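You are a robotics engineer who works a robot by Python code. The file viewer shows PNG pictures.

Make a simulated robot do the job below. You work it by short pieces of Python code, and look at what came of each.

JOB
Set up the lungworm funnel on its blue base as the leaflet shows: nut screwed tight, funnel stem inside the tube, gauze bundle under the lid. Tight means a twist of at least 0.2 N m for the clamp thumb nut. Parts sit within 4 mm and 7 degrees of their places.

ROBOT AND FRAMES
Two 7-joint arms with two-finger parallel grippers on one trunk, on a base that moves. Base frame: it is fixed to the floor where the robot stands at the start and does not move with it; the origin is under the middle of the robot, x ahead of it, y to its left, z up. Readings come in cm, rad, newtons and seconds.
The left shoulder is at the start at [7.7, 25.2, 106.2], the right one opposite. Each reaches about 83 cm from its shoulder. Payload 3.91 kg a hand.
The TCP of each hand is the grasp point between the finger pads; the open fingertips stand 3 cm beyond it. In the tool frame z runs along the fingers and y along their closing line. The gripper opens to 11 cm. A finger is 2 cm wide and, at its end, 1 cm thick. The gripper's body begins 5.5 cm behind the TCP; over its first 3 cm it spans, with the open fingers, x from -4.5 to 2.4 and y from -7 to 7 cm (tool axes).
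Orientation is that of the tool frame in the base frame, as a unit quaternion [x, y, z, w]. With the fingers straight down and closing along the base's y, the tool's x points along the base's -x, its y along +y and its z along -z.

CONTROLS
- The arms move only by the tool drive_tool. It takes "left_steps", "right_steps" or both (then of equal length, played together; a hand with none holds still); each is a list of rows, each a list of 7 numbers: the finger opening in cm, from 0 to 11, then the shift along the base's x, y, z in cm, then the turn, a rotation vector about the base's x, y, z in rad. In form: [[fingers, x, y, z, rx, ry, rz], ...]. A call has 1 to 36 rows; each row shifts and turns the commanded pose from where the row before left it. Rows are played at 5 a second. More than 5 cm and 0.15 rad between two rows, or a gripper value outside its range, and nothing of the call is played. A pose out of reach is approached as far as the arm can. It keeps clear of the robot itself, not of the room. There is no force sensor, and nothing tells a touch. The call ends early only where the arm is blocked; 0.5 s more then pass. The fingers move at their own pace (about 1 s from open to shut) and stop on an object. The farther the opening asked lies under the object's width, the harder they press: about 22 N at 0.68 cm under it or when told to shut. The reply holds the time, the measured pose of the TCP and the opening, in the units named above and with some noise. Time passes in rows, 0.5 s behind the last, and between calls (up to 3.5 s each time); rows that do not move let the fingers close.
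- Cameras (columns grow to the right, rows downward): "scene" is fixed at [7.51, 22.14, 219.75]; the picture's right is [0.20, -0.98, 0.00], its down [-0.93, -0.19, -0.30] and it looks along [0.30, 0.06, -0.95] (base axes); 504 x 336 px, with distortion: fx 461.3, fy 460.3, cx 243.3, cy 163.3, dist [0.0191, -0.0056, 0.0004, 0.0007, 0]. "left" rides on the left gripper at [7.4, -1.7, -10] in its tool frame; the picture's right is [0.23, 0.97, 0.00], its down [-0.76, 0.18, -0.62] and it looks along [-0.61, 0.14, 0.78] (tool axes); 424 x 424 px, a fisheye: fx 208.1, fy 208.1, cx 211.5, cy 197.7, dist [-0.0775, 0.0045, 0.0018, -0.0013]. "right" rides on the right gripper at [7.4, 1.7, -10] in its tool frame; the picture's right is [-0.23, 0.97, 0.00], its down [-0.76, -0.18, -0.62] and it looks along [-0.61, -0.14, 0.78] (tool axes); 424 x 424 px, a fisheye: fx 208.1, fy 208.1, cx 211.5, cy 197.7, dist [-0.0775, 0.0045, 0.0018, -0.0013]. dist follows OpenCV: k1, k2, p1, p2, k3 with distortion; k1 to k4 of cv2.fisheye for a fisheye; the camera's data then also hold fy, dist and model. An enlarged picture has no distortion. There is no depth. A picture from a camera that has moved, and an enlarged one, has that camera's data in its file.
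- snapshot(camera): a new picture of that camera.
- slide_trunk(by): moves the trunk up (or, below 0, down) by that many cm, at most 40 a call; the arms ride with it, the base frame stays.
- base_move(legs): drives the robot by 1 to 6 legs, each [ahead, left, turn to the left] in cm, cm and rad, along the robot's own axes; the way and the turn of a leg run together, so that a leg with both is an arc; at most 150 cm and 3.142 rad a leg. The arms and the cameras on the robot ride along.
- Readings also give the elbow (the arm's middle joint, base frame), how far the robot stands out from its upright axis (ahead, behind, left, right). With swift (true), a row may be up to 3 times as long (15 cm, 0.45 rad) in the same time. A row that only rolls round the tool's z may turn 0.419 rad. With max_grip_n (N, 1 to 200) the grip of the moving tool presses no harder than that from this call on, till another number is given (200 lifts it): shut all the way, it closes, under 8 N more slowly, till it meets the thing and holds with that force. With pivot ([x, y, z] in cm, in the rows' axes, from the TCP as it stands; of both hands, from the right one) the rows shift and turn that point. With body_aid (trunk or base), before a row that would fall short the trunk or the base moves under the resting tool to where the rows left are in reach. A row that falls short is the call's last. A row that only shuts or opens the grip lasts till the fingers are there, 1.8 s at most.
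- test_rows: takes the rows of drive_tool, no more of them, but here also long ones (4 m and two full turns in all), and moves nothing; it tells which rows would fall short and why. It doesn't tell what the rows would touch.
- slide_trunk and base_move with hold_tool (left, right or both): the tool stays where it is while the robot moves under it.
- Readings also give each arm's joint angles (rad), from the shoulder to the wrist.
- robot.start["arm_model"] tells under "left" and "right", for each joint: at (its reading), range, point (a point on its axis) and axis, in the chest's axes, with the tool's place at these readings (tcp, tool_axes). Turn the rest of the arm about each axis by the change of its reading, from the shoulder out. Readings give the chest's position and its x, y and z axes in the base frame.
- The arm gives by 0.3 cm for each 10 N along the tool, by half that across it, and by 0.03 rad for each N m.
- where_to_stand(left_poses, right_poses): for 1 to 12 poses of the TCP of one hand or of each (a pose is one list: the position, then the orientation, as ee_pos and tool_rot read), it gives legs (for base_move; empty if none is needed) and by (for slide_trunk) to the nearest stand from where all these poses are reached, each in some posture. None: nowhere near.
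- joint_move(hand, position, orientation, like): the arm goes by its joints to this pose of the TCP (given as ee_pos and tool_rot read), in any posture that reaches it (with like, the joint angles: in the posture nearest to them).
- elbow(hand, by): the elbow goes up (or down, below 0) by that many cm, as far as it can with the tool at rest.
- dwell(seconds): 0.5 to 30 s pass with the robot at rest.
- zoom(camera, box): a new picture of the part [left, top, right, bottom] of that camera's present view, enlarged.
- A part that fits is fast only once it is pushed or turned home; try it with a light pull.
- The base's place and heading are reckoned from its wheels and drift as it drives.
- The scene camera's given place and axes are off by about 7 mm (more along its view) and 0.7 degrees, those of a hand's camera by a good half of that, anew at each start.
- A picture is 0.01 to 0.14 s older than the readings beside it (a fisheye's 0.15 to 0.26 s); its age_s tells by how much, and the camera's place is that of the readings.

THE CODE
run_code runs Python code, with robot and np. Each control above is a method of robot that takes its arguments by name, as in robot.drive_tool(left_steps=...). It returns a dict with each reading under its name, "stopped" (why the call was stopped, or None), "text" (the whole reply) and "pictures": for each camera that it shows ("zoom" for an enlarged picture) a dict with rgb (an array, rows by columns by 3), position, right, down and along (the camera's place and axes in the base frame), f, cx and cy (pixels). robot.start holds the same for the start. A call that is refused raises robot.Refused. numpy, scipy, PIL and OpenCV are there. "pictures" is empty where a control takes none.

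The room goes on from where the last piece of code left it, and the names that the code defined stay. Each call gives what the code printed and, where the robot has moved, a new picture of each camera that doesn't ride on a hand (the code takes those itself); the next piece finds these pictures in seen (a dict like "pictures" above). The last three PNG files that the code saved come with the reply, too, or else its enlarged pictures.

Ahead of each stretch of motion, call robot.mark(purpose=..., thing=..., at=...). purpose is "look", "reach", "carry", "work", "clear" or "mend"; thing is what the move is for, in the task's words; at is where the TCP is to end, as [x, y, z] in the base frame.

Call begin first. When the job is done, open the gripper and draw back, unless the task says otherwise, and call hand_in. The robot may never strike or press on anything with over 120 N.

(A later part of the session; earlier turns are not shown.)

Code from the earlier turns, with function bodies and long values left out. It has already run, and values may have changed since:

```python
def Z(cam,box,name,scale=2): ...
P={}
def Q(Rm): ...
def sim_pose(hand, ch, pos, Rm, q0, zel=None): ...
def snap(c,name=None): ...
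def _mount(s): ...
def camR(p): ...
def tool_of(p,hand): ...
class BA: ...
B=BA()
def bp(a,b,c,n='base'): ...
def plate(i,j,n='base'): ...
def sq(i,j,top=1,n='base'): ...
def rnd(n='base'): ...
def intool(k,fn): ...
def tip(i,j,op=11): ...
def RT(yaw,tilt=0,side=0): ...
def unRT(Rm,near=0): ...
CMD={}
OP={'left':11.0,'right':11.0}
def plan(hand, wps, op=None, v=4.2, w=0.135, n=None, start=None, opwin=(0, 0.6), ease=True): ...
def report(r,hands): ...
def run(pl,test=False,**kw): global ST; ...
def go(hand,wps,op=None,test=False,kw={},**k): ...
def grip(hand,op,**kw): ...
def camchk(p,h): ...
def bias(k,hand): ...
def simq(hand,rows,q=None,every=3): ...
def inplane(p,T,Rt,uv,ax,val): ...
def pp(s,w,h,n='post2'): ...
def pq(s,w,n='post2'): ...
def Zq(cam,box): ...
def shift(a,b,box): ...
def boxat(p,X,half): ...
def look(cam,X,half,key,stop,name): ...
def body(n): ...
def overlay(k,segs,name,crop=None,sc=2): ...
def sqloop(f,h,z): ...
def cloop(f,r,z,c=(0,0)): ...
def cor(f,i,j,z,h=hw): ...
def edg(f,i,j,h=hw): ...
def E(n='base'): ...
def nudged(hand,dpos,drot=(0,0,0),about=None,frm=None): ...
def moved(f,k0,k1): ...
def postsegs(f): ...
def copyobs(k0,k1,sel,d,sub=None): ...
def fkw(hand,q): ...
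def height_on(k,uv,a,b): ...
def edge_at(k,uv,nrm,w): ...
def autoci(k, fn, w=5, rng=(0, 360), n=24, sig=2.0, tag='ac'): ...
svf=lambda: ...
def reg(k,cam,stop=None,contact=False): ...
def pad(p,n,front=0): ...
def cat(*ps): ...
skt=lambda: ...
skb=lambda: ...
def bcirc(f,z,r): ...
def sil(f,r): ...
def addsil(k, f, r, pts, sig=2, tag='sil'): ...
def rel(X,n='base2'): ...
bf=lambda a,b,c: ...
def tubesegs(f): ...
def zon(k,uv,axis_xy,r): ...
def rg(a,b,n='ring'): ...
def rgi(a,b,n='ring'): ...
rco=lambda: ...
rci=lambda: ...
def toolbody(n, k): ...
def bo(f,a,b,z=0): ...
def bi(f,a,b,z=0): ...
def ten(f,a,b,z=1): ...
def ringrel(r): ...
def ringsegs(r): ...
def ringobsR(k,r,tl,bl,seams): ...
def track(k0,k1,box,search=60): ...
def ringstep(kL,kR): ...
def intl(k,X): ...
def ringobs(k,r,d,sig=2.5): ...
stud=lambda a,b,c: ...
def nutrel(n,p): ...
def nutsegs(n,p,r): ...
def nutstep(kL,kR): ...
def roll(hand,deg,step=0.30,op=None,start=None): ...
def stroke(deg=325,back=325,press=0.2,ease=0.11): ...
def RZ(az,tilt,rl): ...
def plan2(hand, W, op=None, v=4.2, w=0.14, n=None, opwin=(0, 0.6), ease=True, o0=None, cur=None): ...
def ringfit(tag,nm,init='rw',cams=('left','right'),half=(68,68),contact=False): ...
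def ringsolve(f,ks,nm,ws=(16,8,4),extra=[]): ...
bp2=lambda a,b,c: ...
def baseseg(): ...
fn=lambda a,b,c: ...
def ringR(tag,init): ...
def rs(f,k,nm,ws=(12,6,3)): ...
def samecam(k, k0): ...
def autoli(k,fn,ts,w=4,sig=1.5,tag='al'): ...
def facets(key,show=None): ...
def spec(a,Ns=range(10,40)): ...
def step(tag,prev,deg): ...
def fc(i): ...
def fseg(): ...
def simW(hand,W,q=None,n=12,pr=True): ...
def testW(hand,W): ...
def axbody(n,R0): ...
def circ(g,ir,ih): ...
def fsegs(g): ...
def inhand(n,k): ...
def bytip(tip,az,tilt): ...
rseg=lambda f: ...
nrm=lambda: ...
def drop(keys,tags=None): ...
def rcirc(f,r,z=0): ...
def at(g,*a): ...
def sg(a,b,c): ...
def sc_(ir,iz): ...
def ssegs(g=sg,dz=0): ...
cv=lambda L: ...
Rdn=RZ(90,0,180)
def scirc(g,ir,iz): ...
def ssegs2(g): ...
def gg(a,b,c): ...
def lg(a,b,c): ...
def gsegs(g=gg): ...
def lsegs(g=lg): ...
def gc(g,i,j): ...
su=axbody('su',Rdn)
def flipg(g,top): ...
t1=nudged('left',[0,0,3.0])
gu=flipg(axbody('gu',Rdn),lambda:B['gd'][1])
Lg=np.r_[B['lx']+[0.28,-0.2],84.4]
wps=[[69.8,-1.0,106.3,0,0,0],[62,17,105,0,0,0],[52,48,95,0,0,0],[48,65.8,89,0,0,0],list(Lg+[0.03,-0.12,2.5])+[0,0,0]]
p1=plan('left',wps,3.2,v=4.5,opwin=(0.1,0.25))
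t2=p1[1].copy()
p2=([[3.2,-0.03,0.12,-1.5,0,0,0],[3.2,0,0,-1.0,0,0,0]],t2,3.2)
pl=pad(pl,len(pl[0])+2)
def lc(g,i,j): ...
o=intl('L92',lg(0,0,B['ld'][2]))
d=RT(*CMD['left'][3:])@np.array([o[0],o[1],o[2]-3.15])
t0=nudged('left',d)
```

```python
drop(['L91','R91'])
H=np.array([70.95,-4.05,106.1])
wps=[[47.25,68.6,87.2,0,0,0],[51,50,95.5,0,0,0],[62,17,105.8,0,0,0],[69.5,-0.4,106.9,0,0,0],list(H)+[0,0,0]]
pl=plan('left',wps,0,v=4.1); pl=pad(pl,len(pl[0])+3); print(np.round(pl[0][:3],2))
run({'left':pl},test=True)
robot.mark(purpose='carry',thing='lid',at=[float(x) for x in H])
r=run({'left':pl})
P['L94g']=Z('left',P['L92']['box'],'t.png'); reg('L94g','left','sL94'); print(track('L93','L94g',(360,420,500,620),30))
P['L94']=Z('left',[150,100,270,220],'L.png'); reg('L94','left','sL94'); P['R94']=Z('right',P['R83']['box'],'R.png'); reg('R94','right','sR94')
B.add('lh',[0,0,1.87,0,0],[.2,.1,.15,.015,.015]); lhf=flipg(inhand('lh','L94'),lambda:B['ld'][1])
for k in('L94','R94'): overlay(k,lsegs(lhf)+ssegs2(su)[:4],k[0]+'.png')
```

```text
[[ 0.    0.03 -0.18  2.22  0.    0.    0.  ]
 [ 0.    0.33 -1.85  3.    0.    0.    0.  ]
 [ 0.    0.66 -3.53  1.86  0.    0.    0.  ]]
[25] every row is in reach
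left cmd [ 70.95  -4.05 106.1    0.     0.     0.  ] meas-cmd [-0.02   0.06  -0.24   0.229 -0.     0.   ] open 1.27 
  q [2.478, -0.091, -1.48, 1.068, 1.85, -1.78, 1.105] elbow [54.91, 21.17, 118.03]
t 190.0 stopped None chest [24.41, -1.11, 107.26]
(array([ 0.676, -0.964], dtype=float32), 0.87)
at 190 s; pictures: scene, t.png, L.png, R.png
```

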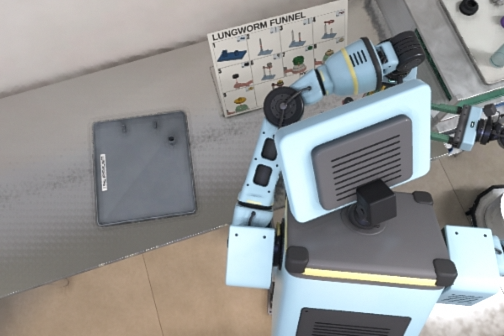

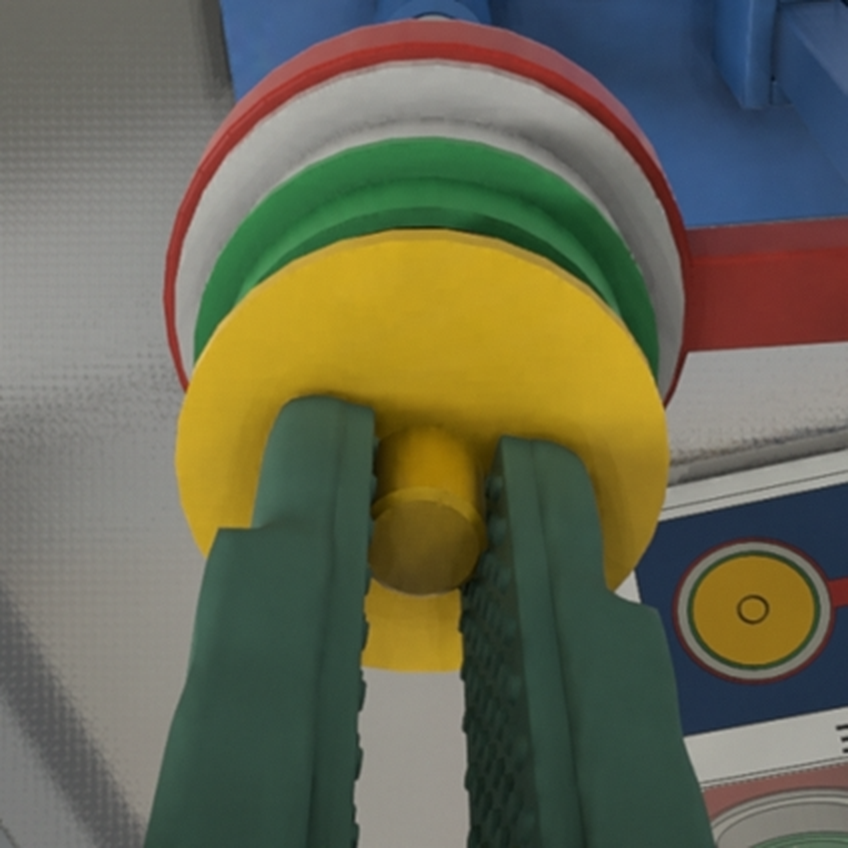

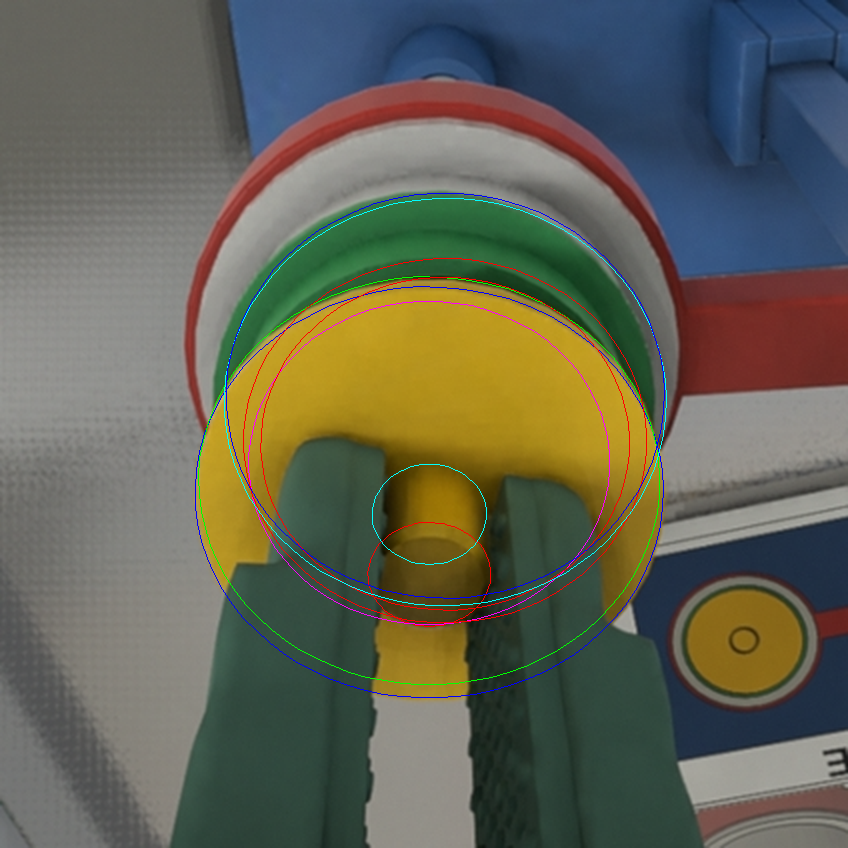

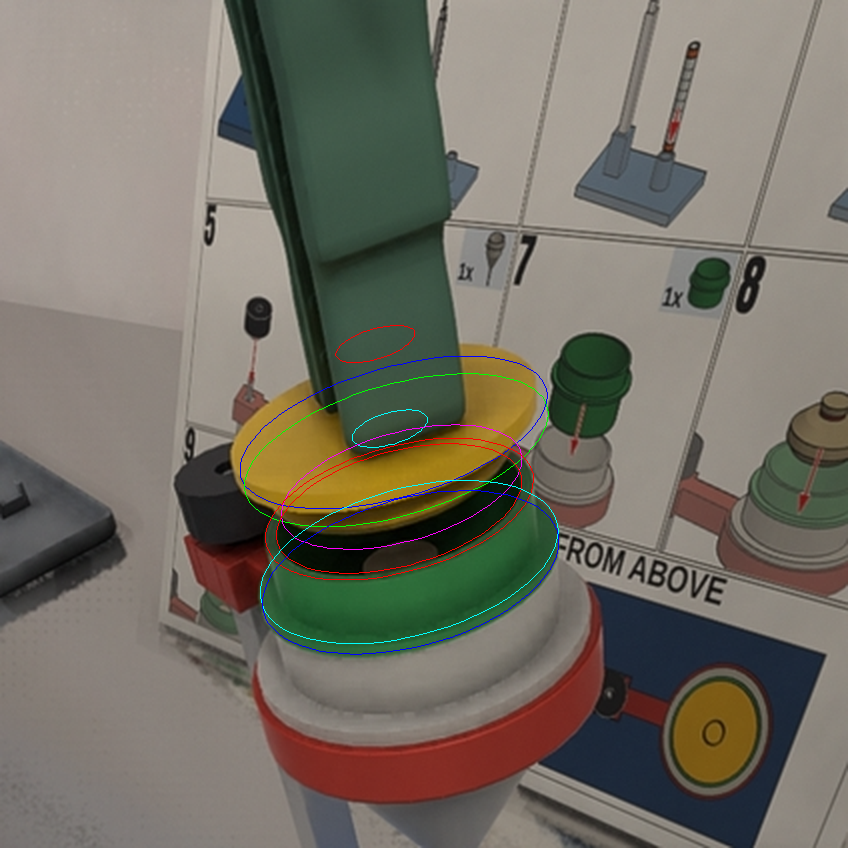

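```python
B.par['sL94'][2][:]=[.2]*3+[.002]*3; B.par['su'][1][:]=B['su']; B.par['su'][2][:]=[.06,.06,.05,.006,.006]
look('right',np.array([70.8,-3.8,101.9]),33,'R94z','sR94','t.png')
B.ci('L94',scirc(su,3,4),[(214,390),(655,390)],2,'f'); B.ci('L94',scirc(su,3,5),[(435,191),(300,236),(570,236)],2,'f2'); B.ci('L94',scirc(su,0,2),[(435,257)],2,'o')
B.ci('R94',lc(lhf,3,2),[(231,457),(485,344),(540,375),(300,384)],2,'d'); B.ci('R94',lc(lhf,3,4),[(300,515),(420,500)],2,'d2')
autoci('R94',scirc(su,1,2),4,(20,160),n=36,tag='i'); autoci('R94',scirc(su,3,5),4,(20,160),n=36,tag='f'); autoci('L94g',lc(lhf,3,4),6,(200,340),tag='s'); B.ci('L94g',lc(lhf,3,2),[(176,460),(669,460),(415,670)],1.5,'d')
fr=['su','lh','sL94','sR94']; B.solve(fr)
for w in(4,3):
    autoci('L94',scirc(su,3,5),w,(195,345),n=36,tag='f2'); autoci('L94g',lc(lhf,3,4),w,(200,340),n=36,tag='s'); autoci('R94z',lc(lhf,3,2),w+1,(165,215),n=60,tag='d'); autoci('R94z',lc(lhf,3,2),w+1,(305,345),n=60,tag='d3'); autoci('R94z',scirc(su,1,2),w,(20,160),n=36,tag='i'); B.solve(fr)
B.show(*fr); print('plug foot - sieve top',B.sd(lambda:lhf(0,0,80.2)-su(0,0,0)),'axes',lhf(0,0,81)-lhf(0,0,80),su(0,0,0)-su(0,0,1),bias('L94','left'))
overlay('L94',lsegs(lhf)+ssegs2(su)[:4],'L.png',sc=4,crop=(170,130,700,560)); overlay('R94z',lsegs(lhf)+ssegs2(su)[:4],'R.png',sc=4,crop=(170,220,680,700))
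```

```text
rms 0.33 48
rms 0.35 94
rms 0.42 96
su [ 70.8373  -3.879  101.3376   0.0064   0.01  ] +- [0.046 0.05  0.042 0.004 0.006]
lh [-0.0147 -0.0144  1.8362 -0.0165  0.0106] +- [0.014 0.011 0.035 0.005 0.004]
sL94 [-0.0483  0.1481  0.2032  0.0008 -0.0004 -0.    ] +- [0.048 0.052 0.054 0.002 0.002 0.002]
sR94 [ 0.1019 -0.0971  0.1272 -0.0008  0.0002 -0.0007] +- [0.047 0.057 0.047 0.001 0.001 0.001]
plug foot - sieve top (array([ 0.003, -0.014,  0.628]), array([0.011, 0.015, 0.022])) axes [ 0.01  -0.017  1.   ] [ 0.006 -0.01   1.   ] [-0.102  0.132  0.013  0.152  0.029  0.013]
at 190 s; pictures: t.png, L.png, R.png
```

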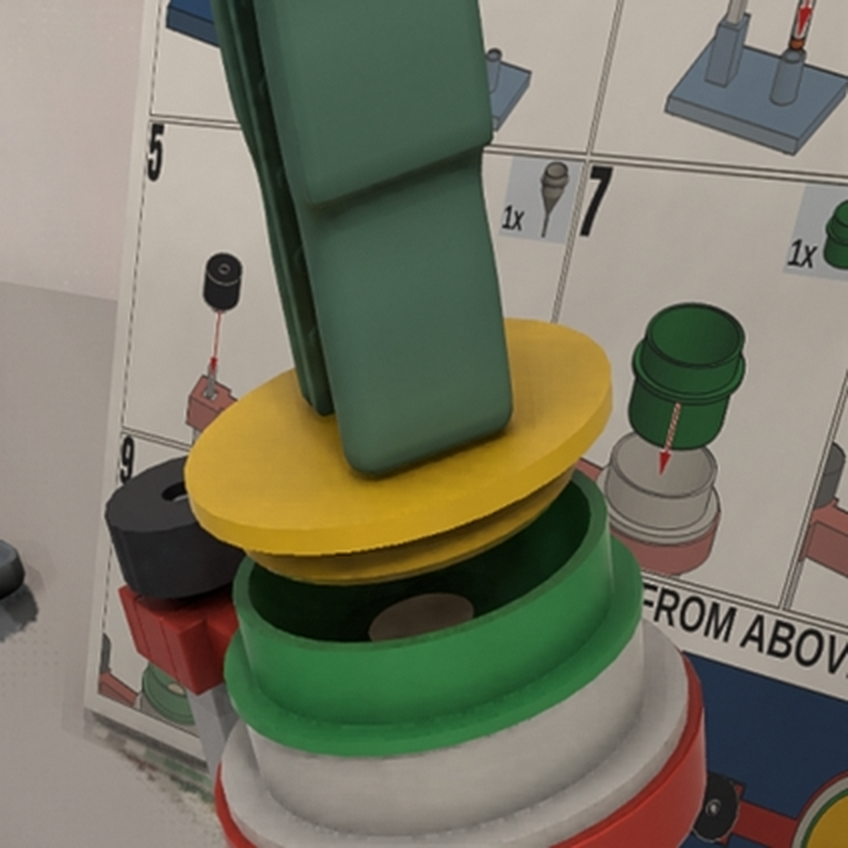

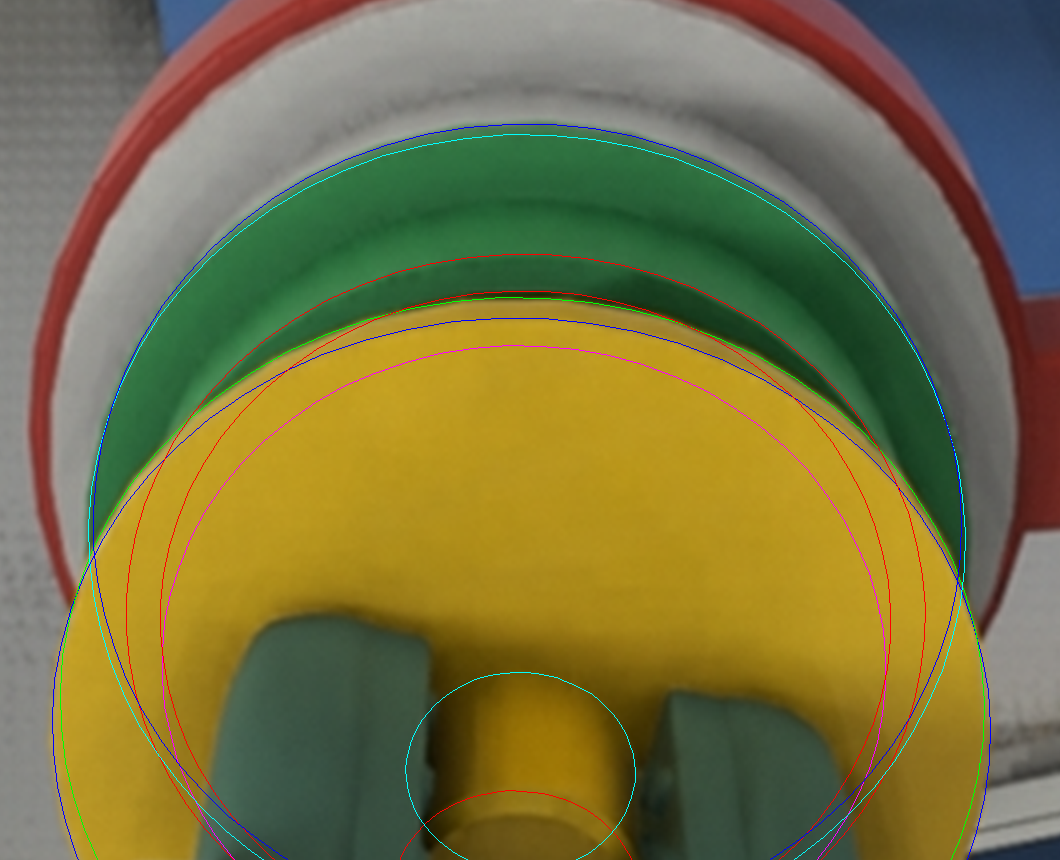

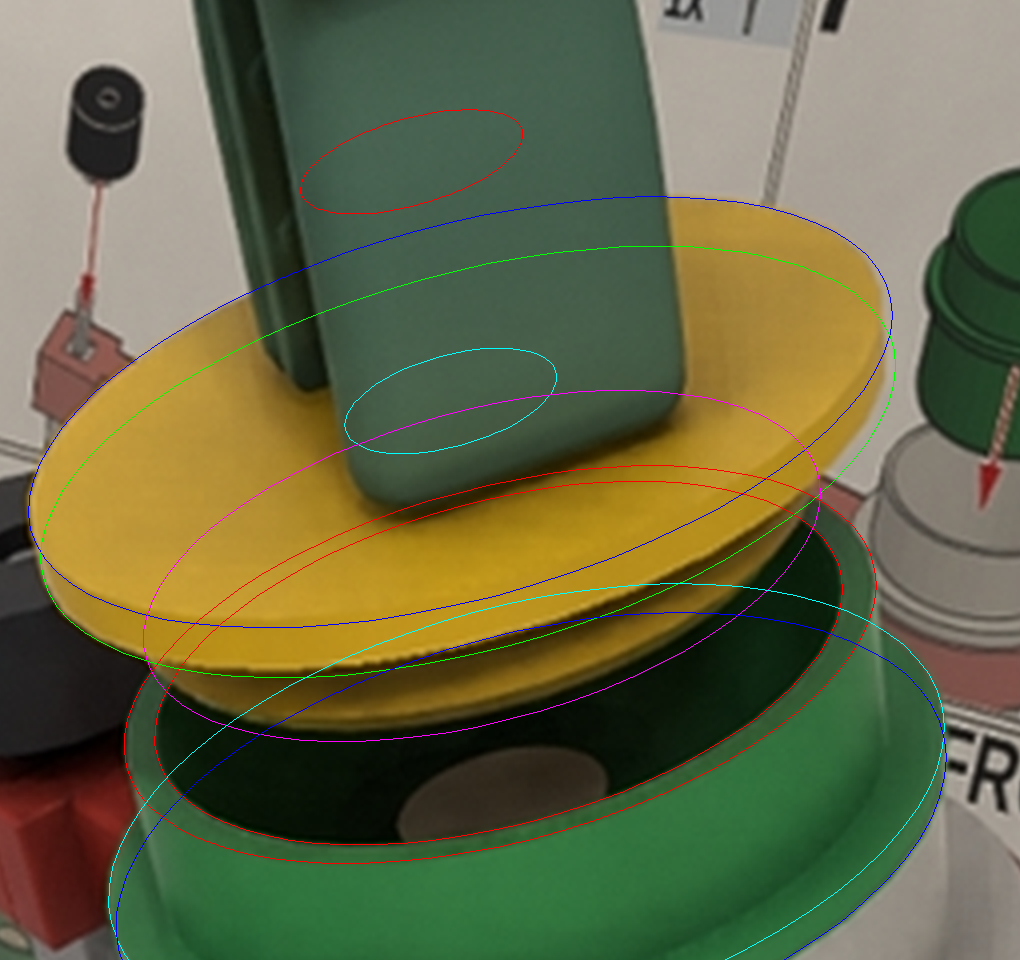

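```python
drop(['L94','L94g','R94','R94z'])
rows=[[0,0.05,0.02,-0.45,0,0,0],[0,0,0,-0.45,0,0,0],[0,0,0,-0.42,0,0,0],[0,0,0,0,0,0,0],[0,0,0,0,0,0,0]]
t0=CMD['left'].copy(); t0[:3]+=np.array(rows)[:,1:4].sum(0)
robot.mark(purpose='carry',thing='lid',at=[float(x) for x in t0[:3]])
r=run({'left':(rows,t0,0)})
P['R95z']=Z('right',P['R94z']['box'],'R.png'); P['L95g']=Z('left',P['L92']['box'],'L.png'); print(track('L94g','L95g',(360,420,500,620),30))
```

```text
left cmd [ 71.    -4.03 104.78   0.     0.     0.  ] meas-cmd [-0.07   0.    -0.01   0.115 -0.     0.   ] open 1.27 
  q [2.47, -0.082, -1.51, 1.093, 1.859, -1.749, 1.11] elbow [54.82, 21.59, 117.38]
t 191.1 stopped None chest [24.4, -1.11, 107.31]
(array([-0.032,  0.02 ], dtype=float32), 1.0)
at 191 s; pictures: scene, R.png, L.png
```

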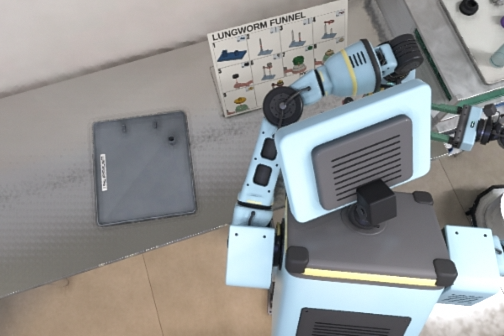

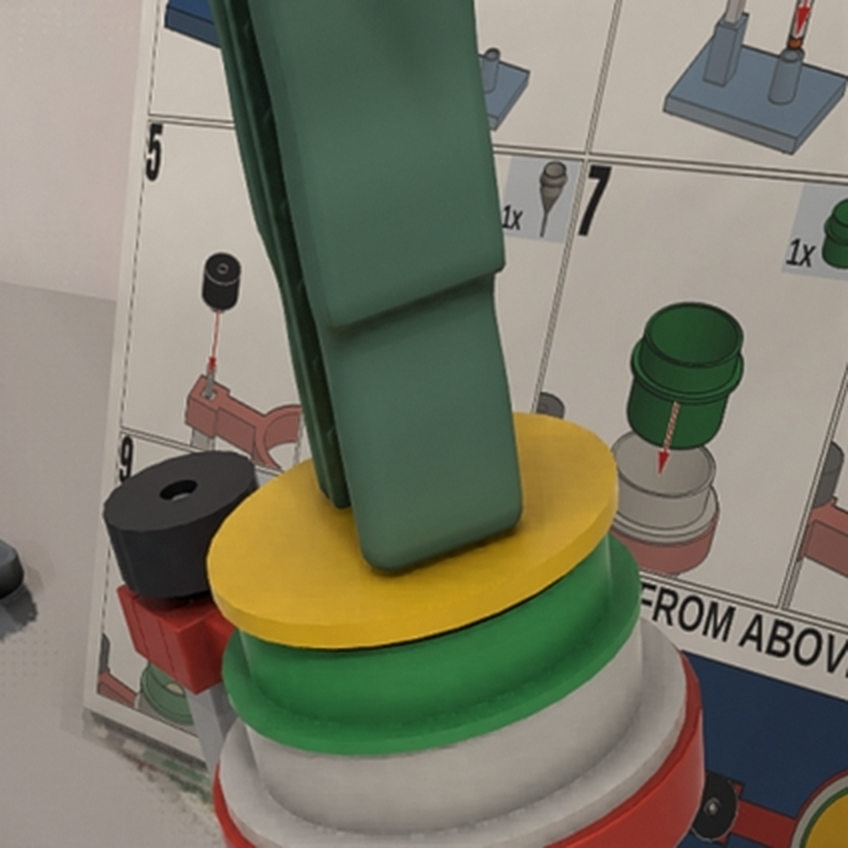

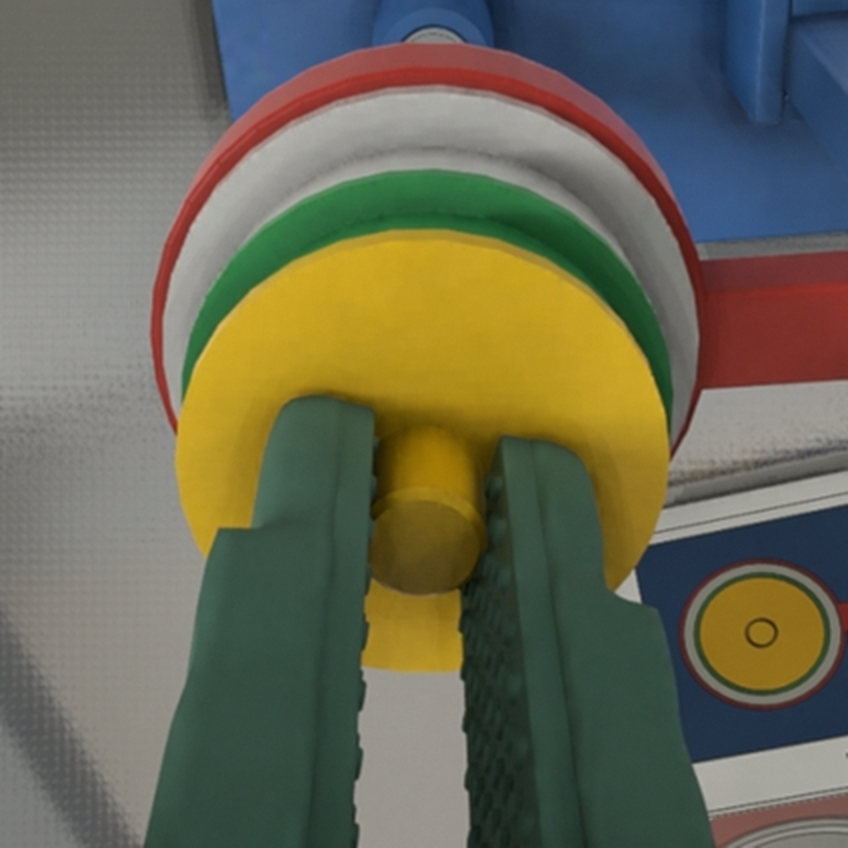

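```python
rows=[[0,0,0,-0.35,0,0,0],[0,0,0,-0.3,0,0,0],[0,0,0,0,0,0,0],[0,0,0,0,0,0,0]]
t0=CMD['left'].copy(); t0[:3]+=np.array(rows)[:,1:4].sum(0)
robot.mark(purpose='work',thing='lid',at=[float(x) for x in t0[:3]])
r=run({'left':(rows,t0,0)})
P['R96z']=Z('right',P['R94z']['box'],'R.png'); P['L96g']=Z('left',P['L92']['box'],'L.png'); print(track('L94g','L96g',(360,420,500,620),30))
for nm_,bx in(('lid',(200,520,330,640)),('sieve',(220,660,400,770)),('nut',(100,450,220,690)),('leaflet',(620,280,780,420))): print(nm_,track('R95z','R96z',bx,40))
```

```text
left cmd [ 71.    -4.03 104.13   0.     0.     0.  ] meas-cmd [-0.12   0.02   0.56   0.115  0.115 -0.   ] open 1.27 
  q [2.466, -0.08, -1.51, 1.098, 1.855, -1.747, 1.114] elbow [54.98, 21.74, 117.36]
t 192.0 stopped None chest [24.38, -1.16, 107.43]
(array([-0.127,  0.022], dtype=float32), 1.0)
lid (array([ 5.999, 13.372], dtype=float32), 0.97)
sieve (array([1.96 , 4.214], dtype=float32), 0.98)
nut (array([2.163, 2.1  ], dtype=float32), 0.96)
leaflet (array([1.853, 1.523], dtype=float32), 1.0)
at 192 s; pictures: scene, R.png, L.png
```

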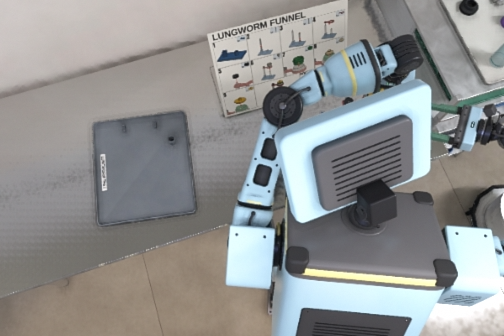

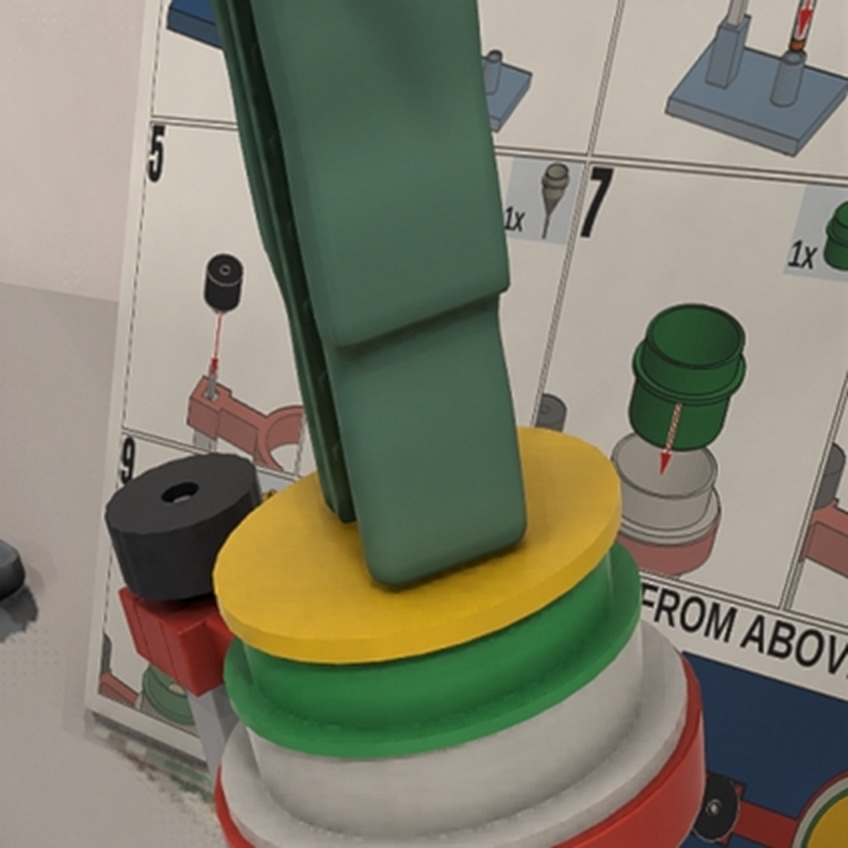

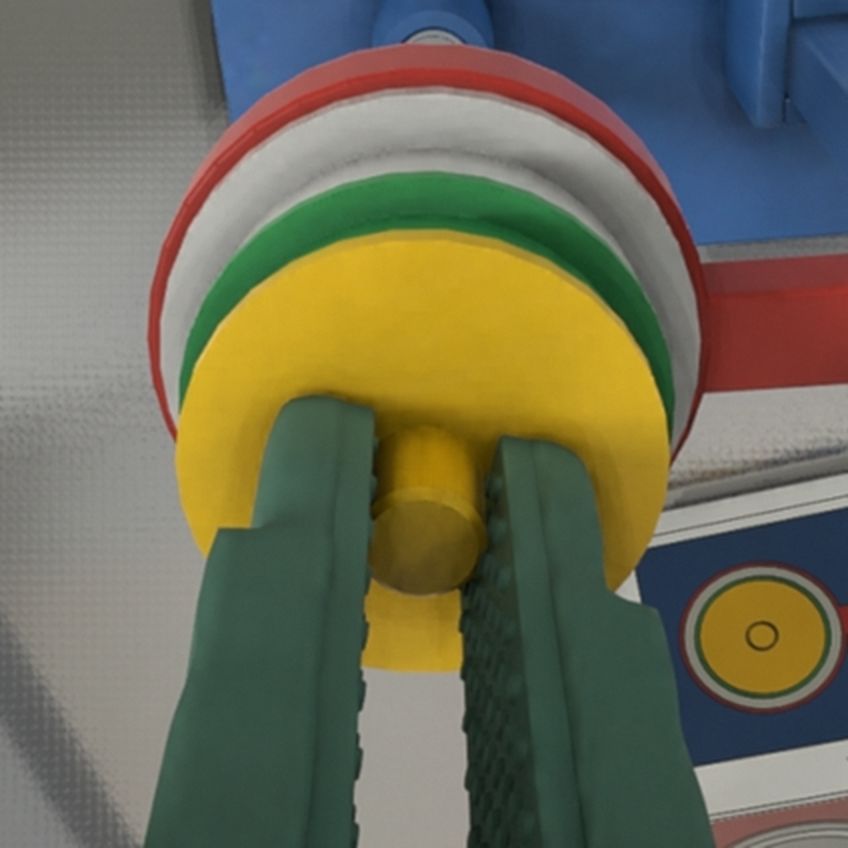

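```python
rows=[[0,0,0,0.45,0,0,0],[0,0,0,0.3,0,0,0],[0,0,0,0,0,0,0],[0,0,0,0,0,0,0]]
t0=CMD['left'].copy(); t0[:3]+=np.array(rows)[:,1:4].sum(0)
robot.mark(purpose='work',thing='lid',at=[float(x) for x in t0[:3]])
r=run({'left':(rows,t0,0)})
P['R97z']=Z('right',P['R94z']['box'],'R.png')
for nm_,bx in(('lid',(200,520,330,640)),('sieve',(220,690,400,770)),('funnel',(220,770,500,830)),('nut',(100,450,200,690)),('leaflet',(620,280,780,420))): print(nm_,track('R96z','R97z',bx,60 if nm_=='lid' else 16))
```

```text
left cmd [ 71.    -4.03 104.88   0.     0.     0.  ] meas-cmd [-0.03   0.03   0.     0.229 -0.     0.   ] open 1.27 
  q [2.47, -0.086, -1.504, 1.087, 1.855, -1.756, 1.108] elbow [54.85, 21.37, 117.45]
t 193.2 stopped None chest [24.43, -1.13, 107.43]
lid (array([ -3.705, -22.739], dtype=float32), 0.96)
sieve (array([-0.194, -2.183], dtype=float32), 0.99)
funnel (array([-0.488,  0.197], dtype=float32), 0.98)
nut (array([-1.143, -0.739], dtype=float32), 0.98)
leaflet (array([-1.289, -0.185], dtype=float32), 0.99)
at 193 s; pictures: scene, R.png
```

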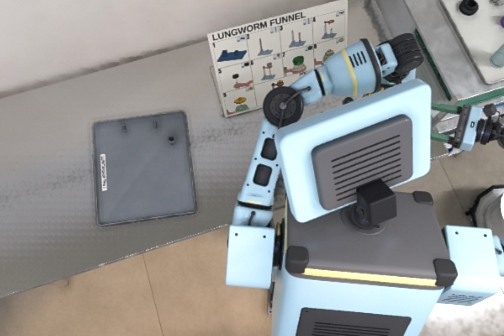

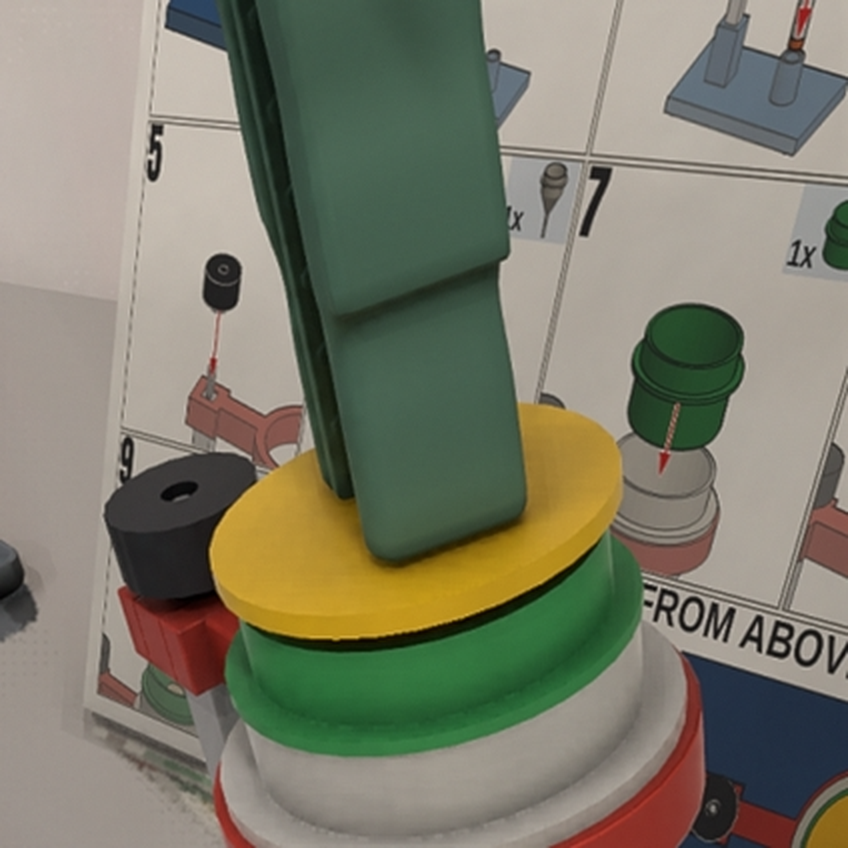

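```python
rows=[[0,0,0,0.5,0,0,0],[0,-0.03,0,0,0,0,0],[0,0,0,-0.55,0,0,0],[0,0,0,-0.45,0,0,0],[0,0,0,-0.35,0,0,0],[0,0,0,-0.3,0,0,0],[0,0,0,0,0,0,0],[0,0,0,0,0,0,0],[0,0,0,0,0,0,0]]
t0=CMD['left'].copy(); t0[:3]+=np.array(rows)[:,1:4].sum(0)
robot.mark(purpose='work',thing='lid',at=[float(x) for x in t0[:3]])
r=run({'left':(rows,t0,0)})
P['R98z']=Z('right',P['R94z']['box'],'R.png'); P['L98g']=Z('left',P['L92']['box'],'L.png'); print(track('L94g','L98g',(360,420,500,620),30))
for nm_,bx in(('lid',(200,520,330,640)),('sieve',(220,690,400,770)),('funnel',(220,770,500,830)),('nut',(100,450,200,690)),('leaflet',(620,280,780,420))): print(nm_,track('R96z','R98z',bx,30 if nm_=='lid' else 16))
```

```text
left cmd [ 70.97  -4.03 103.73   0.     0.     0.  ] meas-cmd [-0.18  -0.01   0.81   0.115  0.344 -0.   ] open 1.27 
  q [2.461, -0.08, -1.503, 1.103, 1.847, -1.751, 1.117] elbow [55.02, 21.76, 116.97]
t 195.1 stopped None chest [24.34, -1.17, 107.44]
(array([-0.213,  0.241], dtype=float32), 1.0)
lid (array([-3.493,  6.003], dtype=float32), 0.99)
sieve (array([2.38 , 5.895], dtype=float32), 0.99)
funnel (array([2.477, 3.421], dtype=float32), 0.97)
nut (array([1.283, 0.096], dtype=float32), 0.99)
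leaflet (array([ 1.603, -1.128], dtype=float32), 0.99)
at 195 s; pictures: scene, R.png, L.png
```

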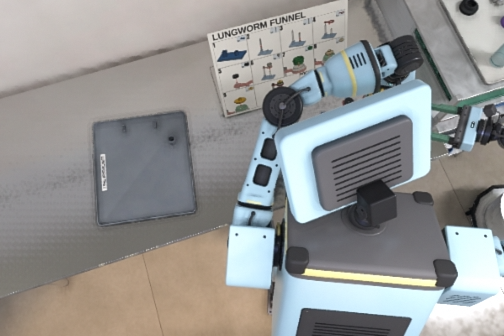

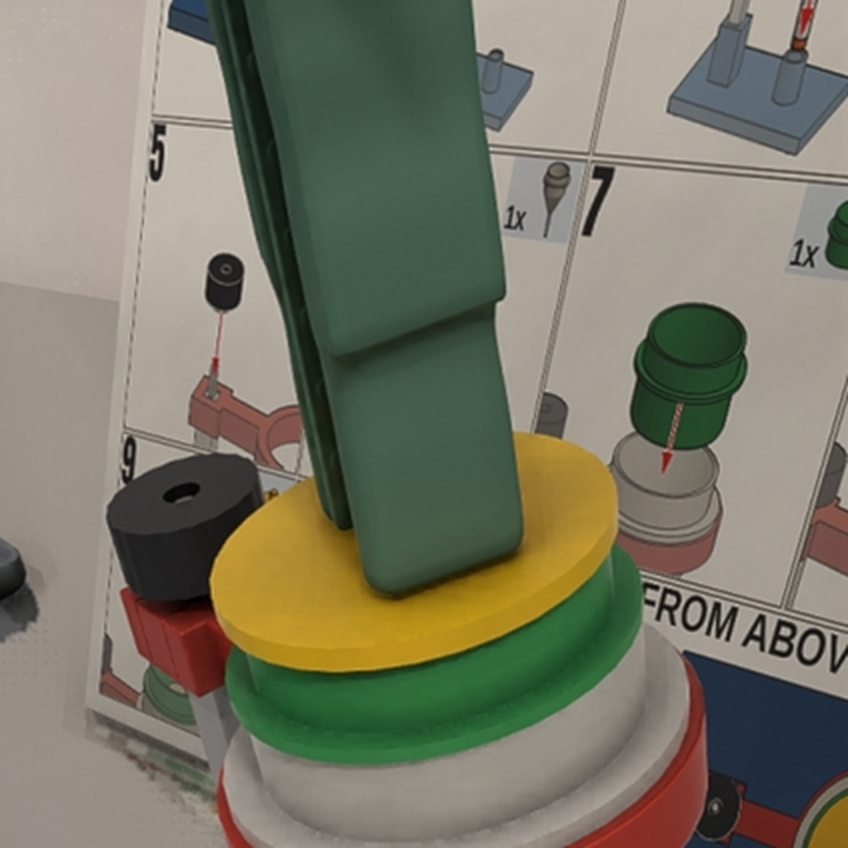

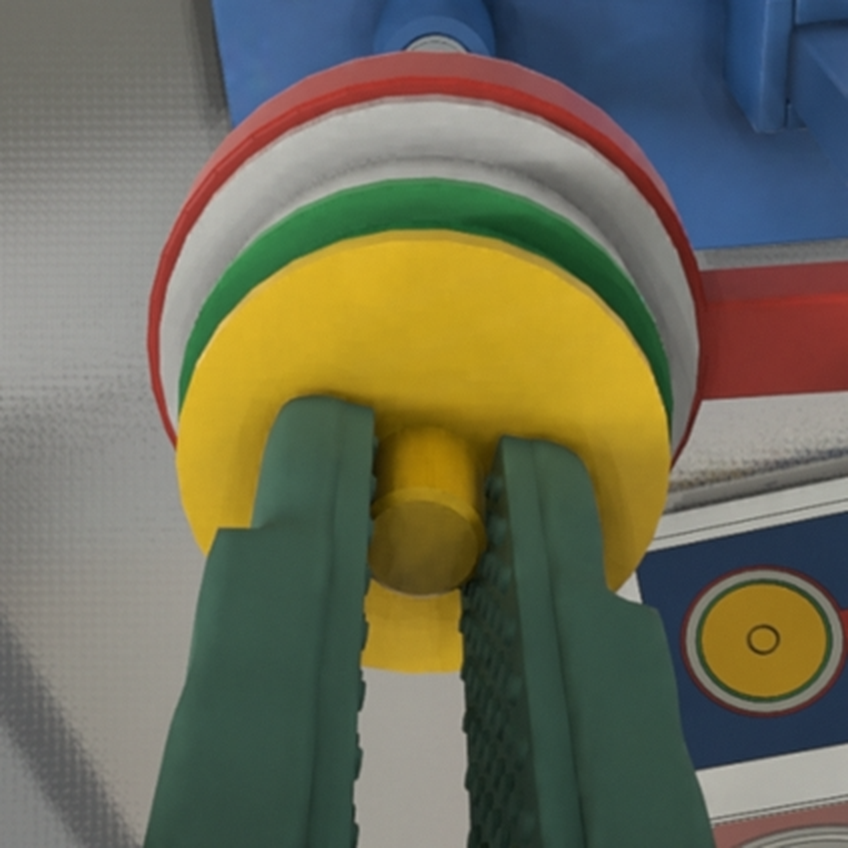

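```python
rows=[[0,0,0,0.6,0,0,0],[0,0,0,0.42,0,0,0],[0,0,0,0,0,0,0],[0,0,0,0,0,0,0]]
t0=CMD['left'].copy(); t0[:3]+=np.array(rows)[:,1:4].sum(0)
r=run({'left':(rows,t0,0)})
P['R99z']=Z('right',P['R94z']['box'],'R.png')
for nm_,bx in(('lid',(200,520,330,640)),('sieve',(220,690,400,770)),('funnel',(220,770,500,830)),('nut',(100,450,200,690)),('leaflet',(620,280,780,420))): print(nm_,track('R96z','R99z',bx,60 if nm_=='lid' else 16))
```

```text
left cmd [ 70.97  -4.03 104.75   0.     0.     0.  ] meas-cmd [-0.19   0.09  -0.01   0.115  0.115 -0.   ] open 1.27 
  q [2.463, -0.079, -1.496, 1.1, 1.847, -1.758, 1.117] elbow [55.23, 21.55, 117.14]
t 196.0 stopped None chest [24.43, -1.13, 107.42]
lid (array([-10.155, -12.044], dtype=float32), 0.98)
sieve (array([0.133, 0.182], dtype=float32), 1.0)
funnel (array([-0.059, -1.057], dtype=float32), 0.99)
nut (array([-0.335, -0.791], dtype=float32), 0.99)
leaflet (array([-0.597, -0.549], dtype=float32), 1.0)
at 196 s; pictures: scene, R.png
```

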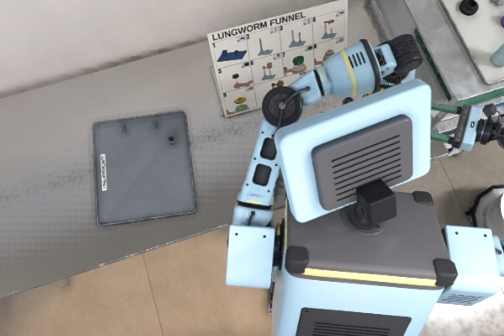

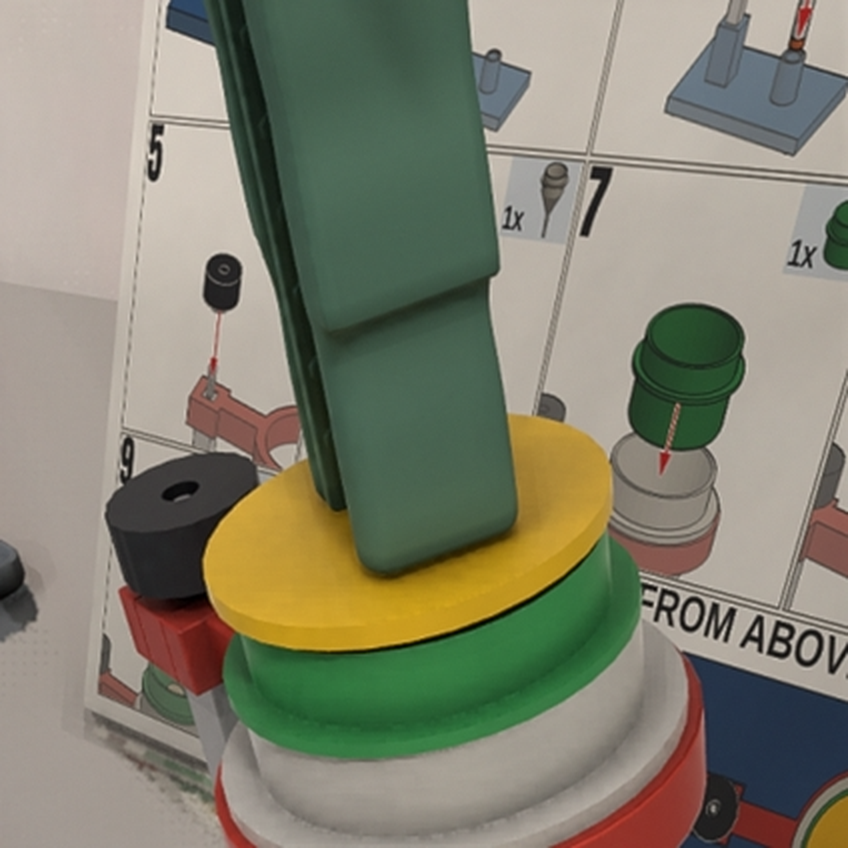

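```python
t0=nudged('left',[0.07,0,-0.25])
robot.mark(purpose='carry',thing='lid',at=[float(x) for x in t0[:3]])
r=run({'left':([[0,0.07,0,-0.25,0,0,0],[0,0,0,0,0,0,0]],t0,0)})
E_=np.array([63,14,109.])
t1=nudged('left',[0,0,2.2]); p0=([[3.6,0,0,0,0,0,0],[3.6,0,0,2.2,0,0,0]],t1,3.6)
OP['left']=3.6
p1=plan('left',[[70.3,-2.6,108.3,0,0,0],list(E_)+[0,0,0]],6.0,v=3.8,start=t1); pl=cat(p0,p1); pl=pad(pl,len(pl[0])+2); print(np.round(pl[0],2))
t=run({'left':pl},test=True); assert 'every row' in t['text']
robot.mark(purpose='clear',thing='lid',at=[float(x) for x in E_])
r=run({'left':pl})
look('right',np.array([70.,-2.,94.]),72,'R100','sR100','R.png'); look('right',np.array([70.3,-2.5,99.5]),42,'R100z','sR100','a.png'); look('left',np.array([70.,-1.5,96.]),62,'L100','sL100','L.png')
```

```text
left cmd [ 71.04  -4.03 104.5    0.    -0.     0.  ] meas-cmd [-0.17   0.02   0.11   0.229  0.115 -0.   ] open 1.27 
  q [2.459, -0.08, -1.497, 1.098, 1.843, -1.756, 1.114] elbow [54.78, 21.8, 117.35]
t 196.6 stopped None chest [24.42, -1.14, 107.43]
[[ 3.6   0.    0.    0.    0.    0.    0.  ]
 [ 3.6   0.    0.    2.2   0.    0.    0.  ]
 [ 4.17 -0.61  1.17  1.5   0.    0.    0.  ]
 [ 4.74 -1.42  2.93  0.39  0.    0.    0.  ]
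 [ 5.31 -1.52  3.32  0.22  0.    0.    0.  ]
 [ 5.89 -1.47  3.35  0.12  0.    0.    0.  ]
 [ 6.   -1.42  3.37  0.05  0.    0.    0.  ]
 [ 6.   -1.04  2.54  0.01  0.    0.    0.  ]
 [ 6.   -0.55  1.36  0.    0.    0.    0.  ]
 [ 6.    0.    0.    0.    0.    0.    0.  ]
 [ 6.    0.    0.    0.    0.    0.    0.  ]]
[11] every row is in reach
left cmd [ 63.  14. 109.   0.   0.   0.] meas-cmd [-0.14   0.23   0.06  -0.115 -0.229 -0.115] open 6.0 
  q [2.524, 0.508, -1.408, 1.731, 1.984, -1.85, 1.204] elbow [50.08, 40.43, 118.44]
t 199.4 stopped None chest [24.43, -1.13, 107.39]
at 199 s; pictures: scene, R.png, a.png, L.png
```

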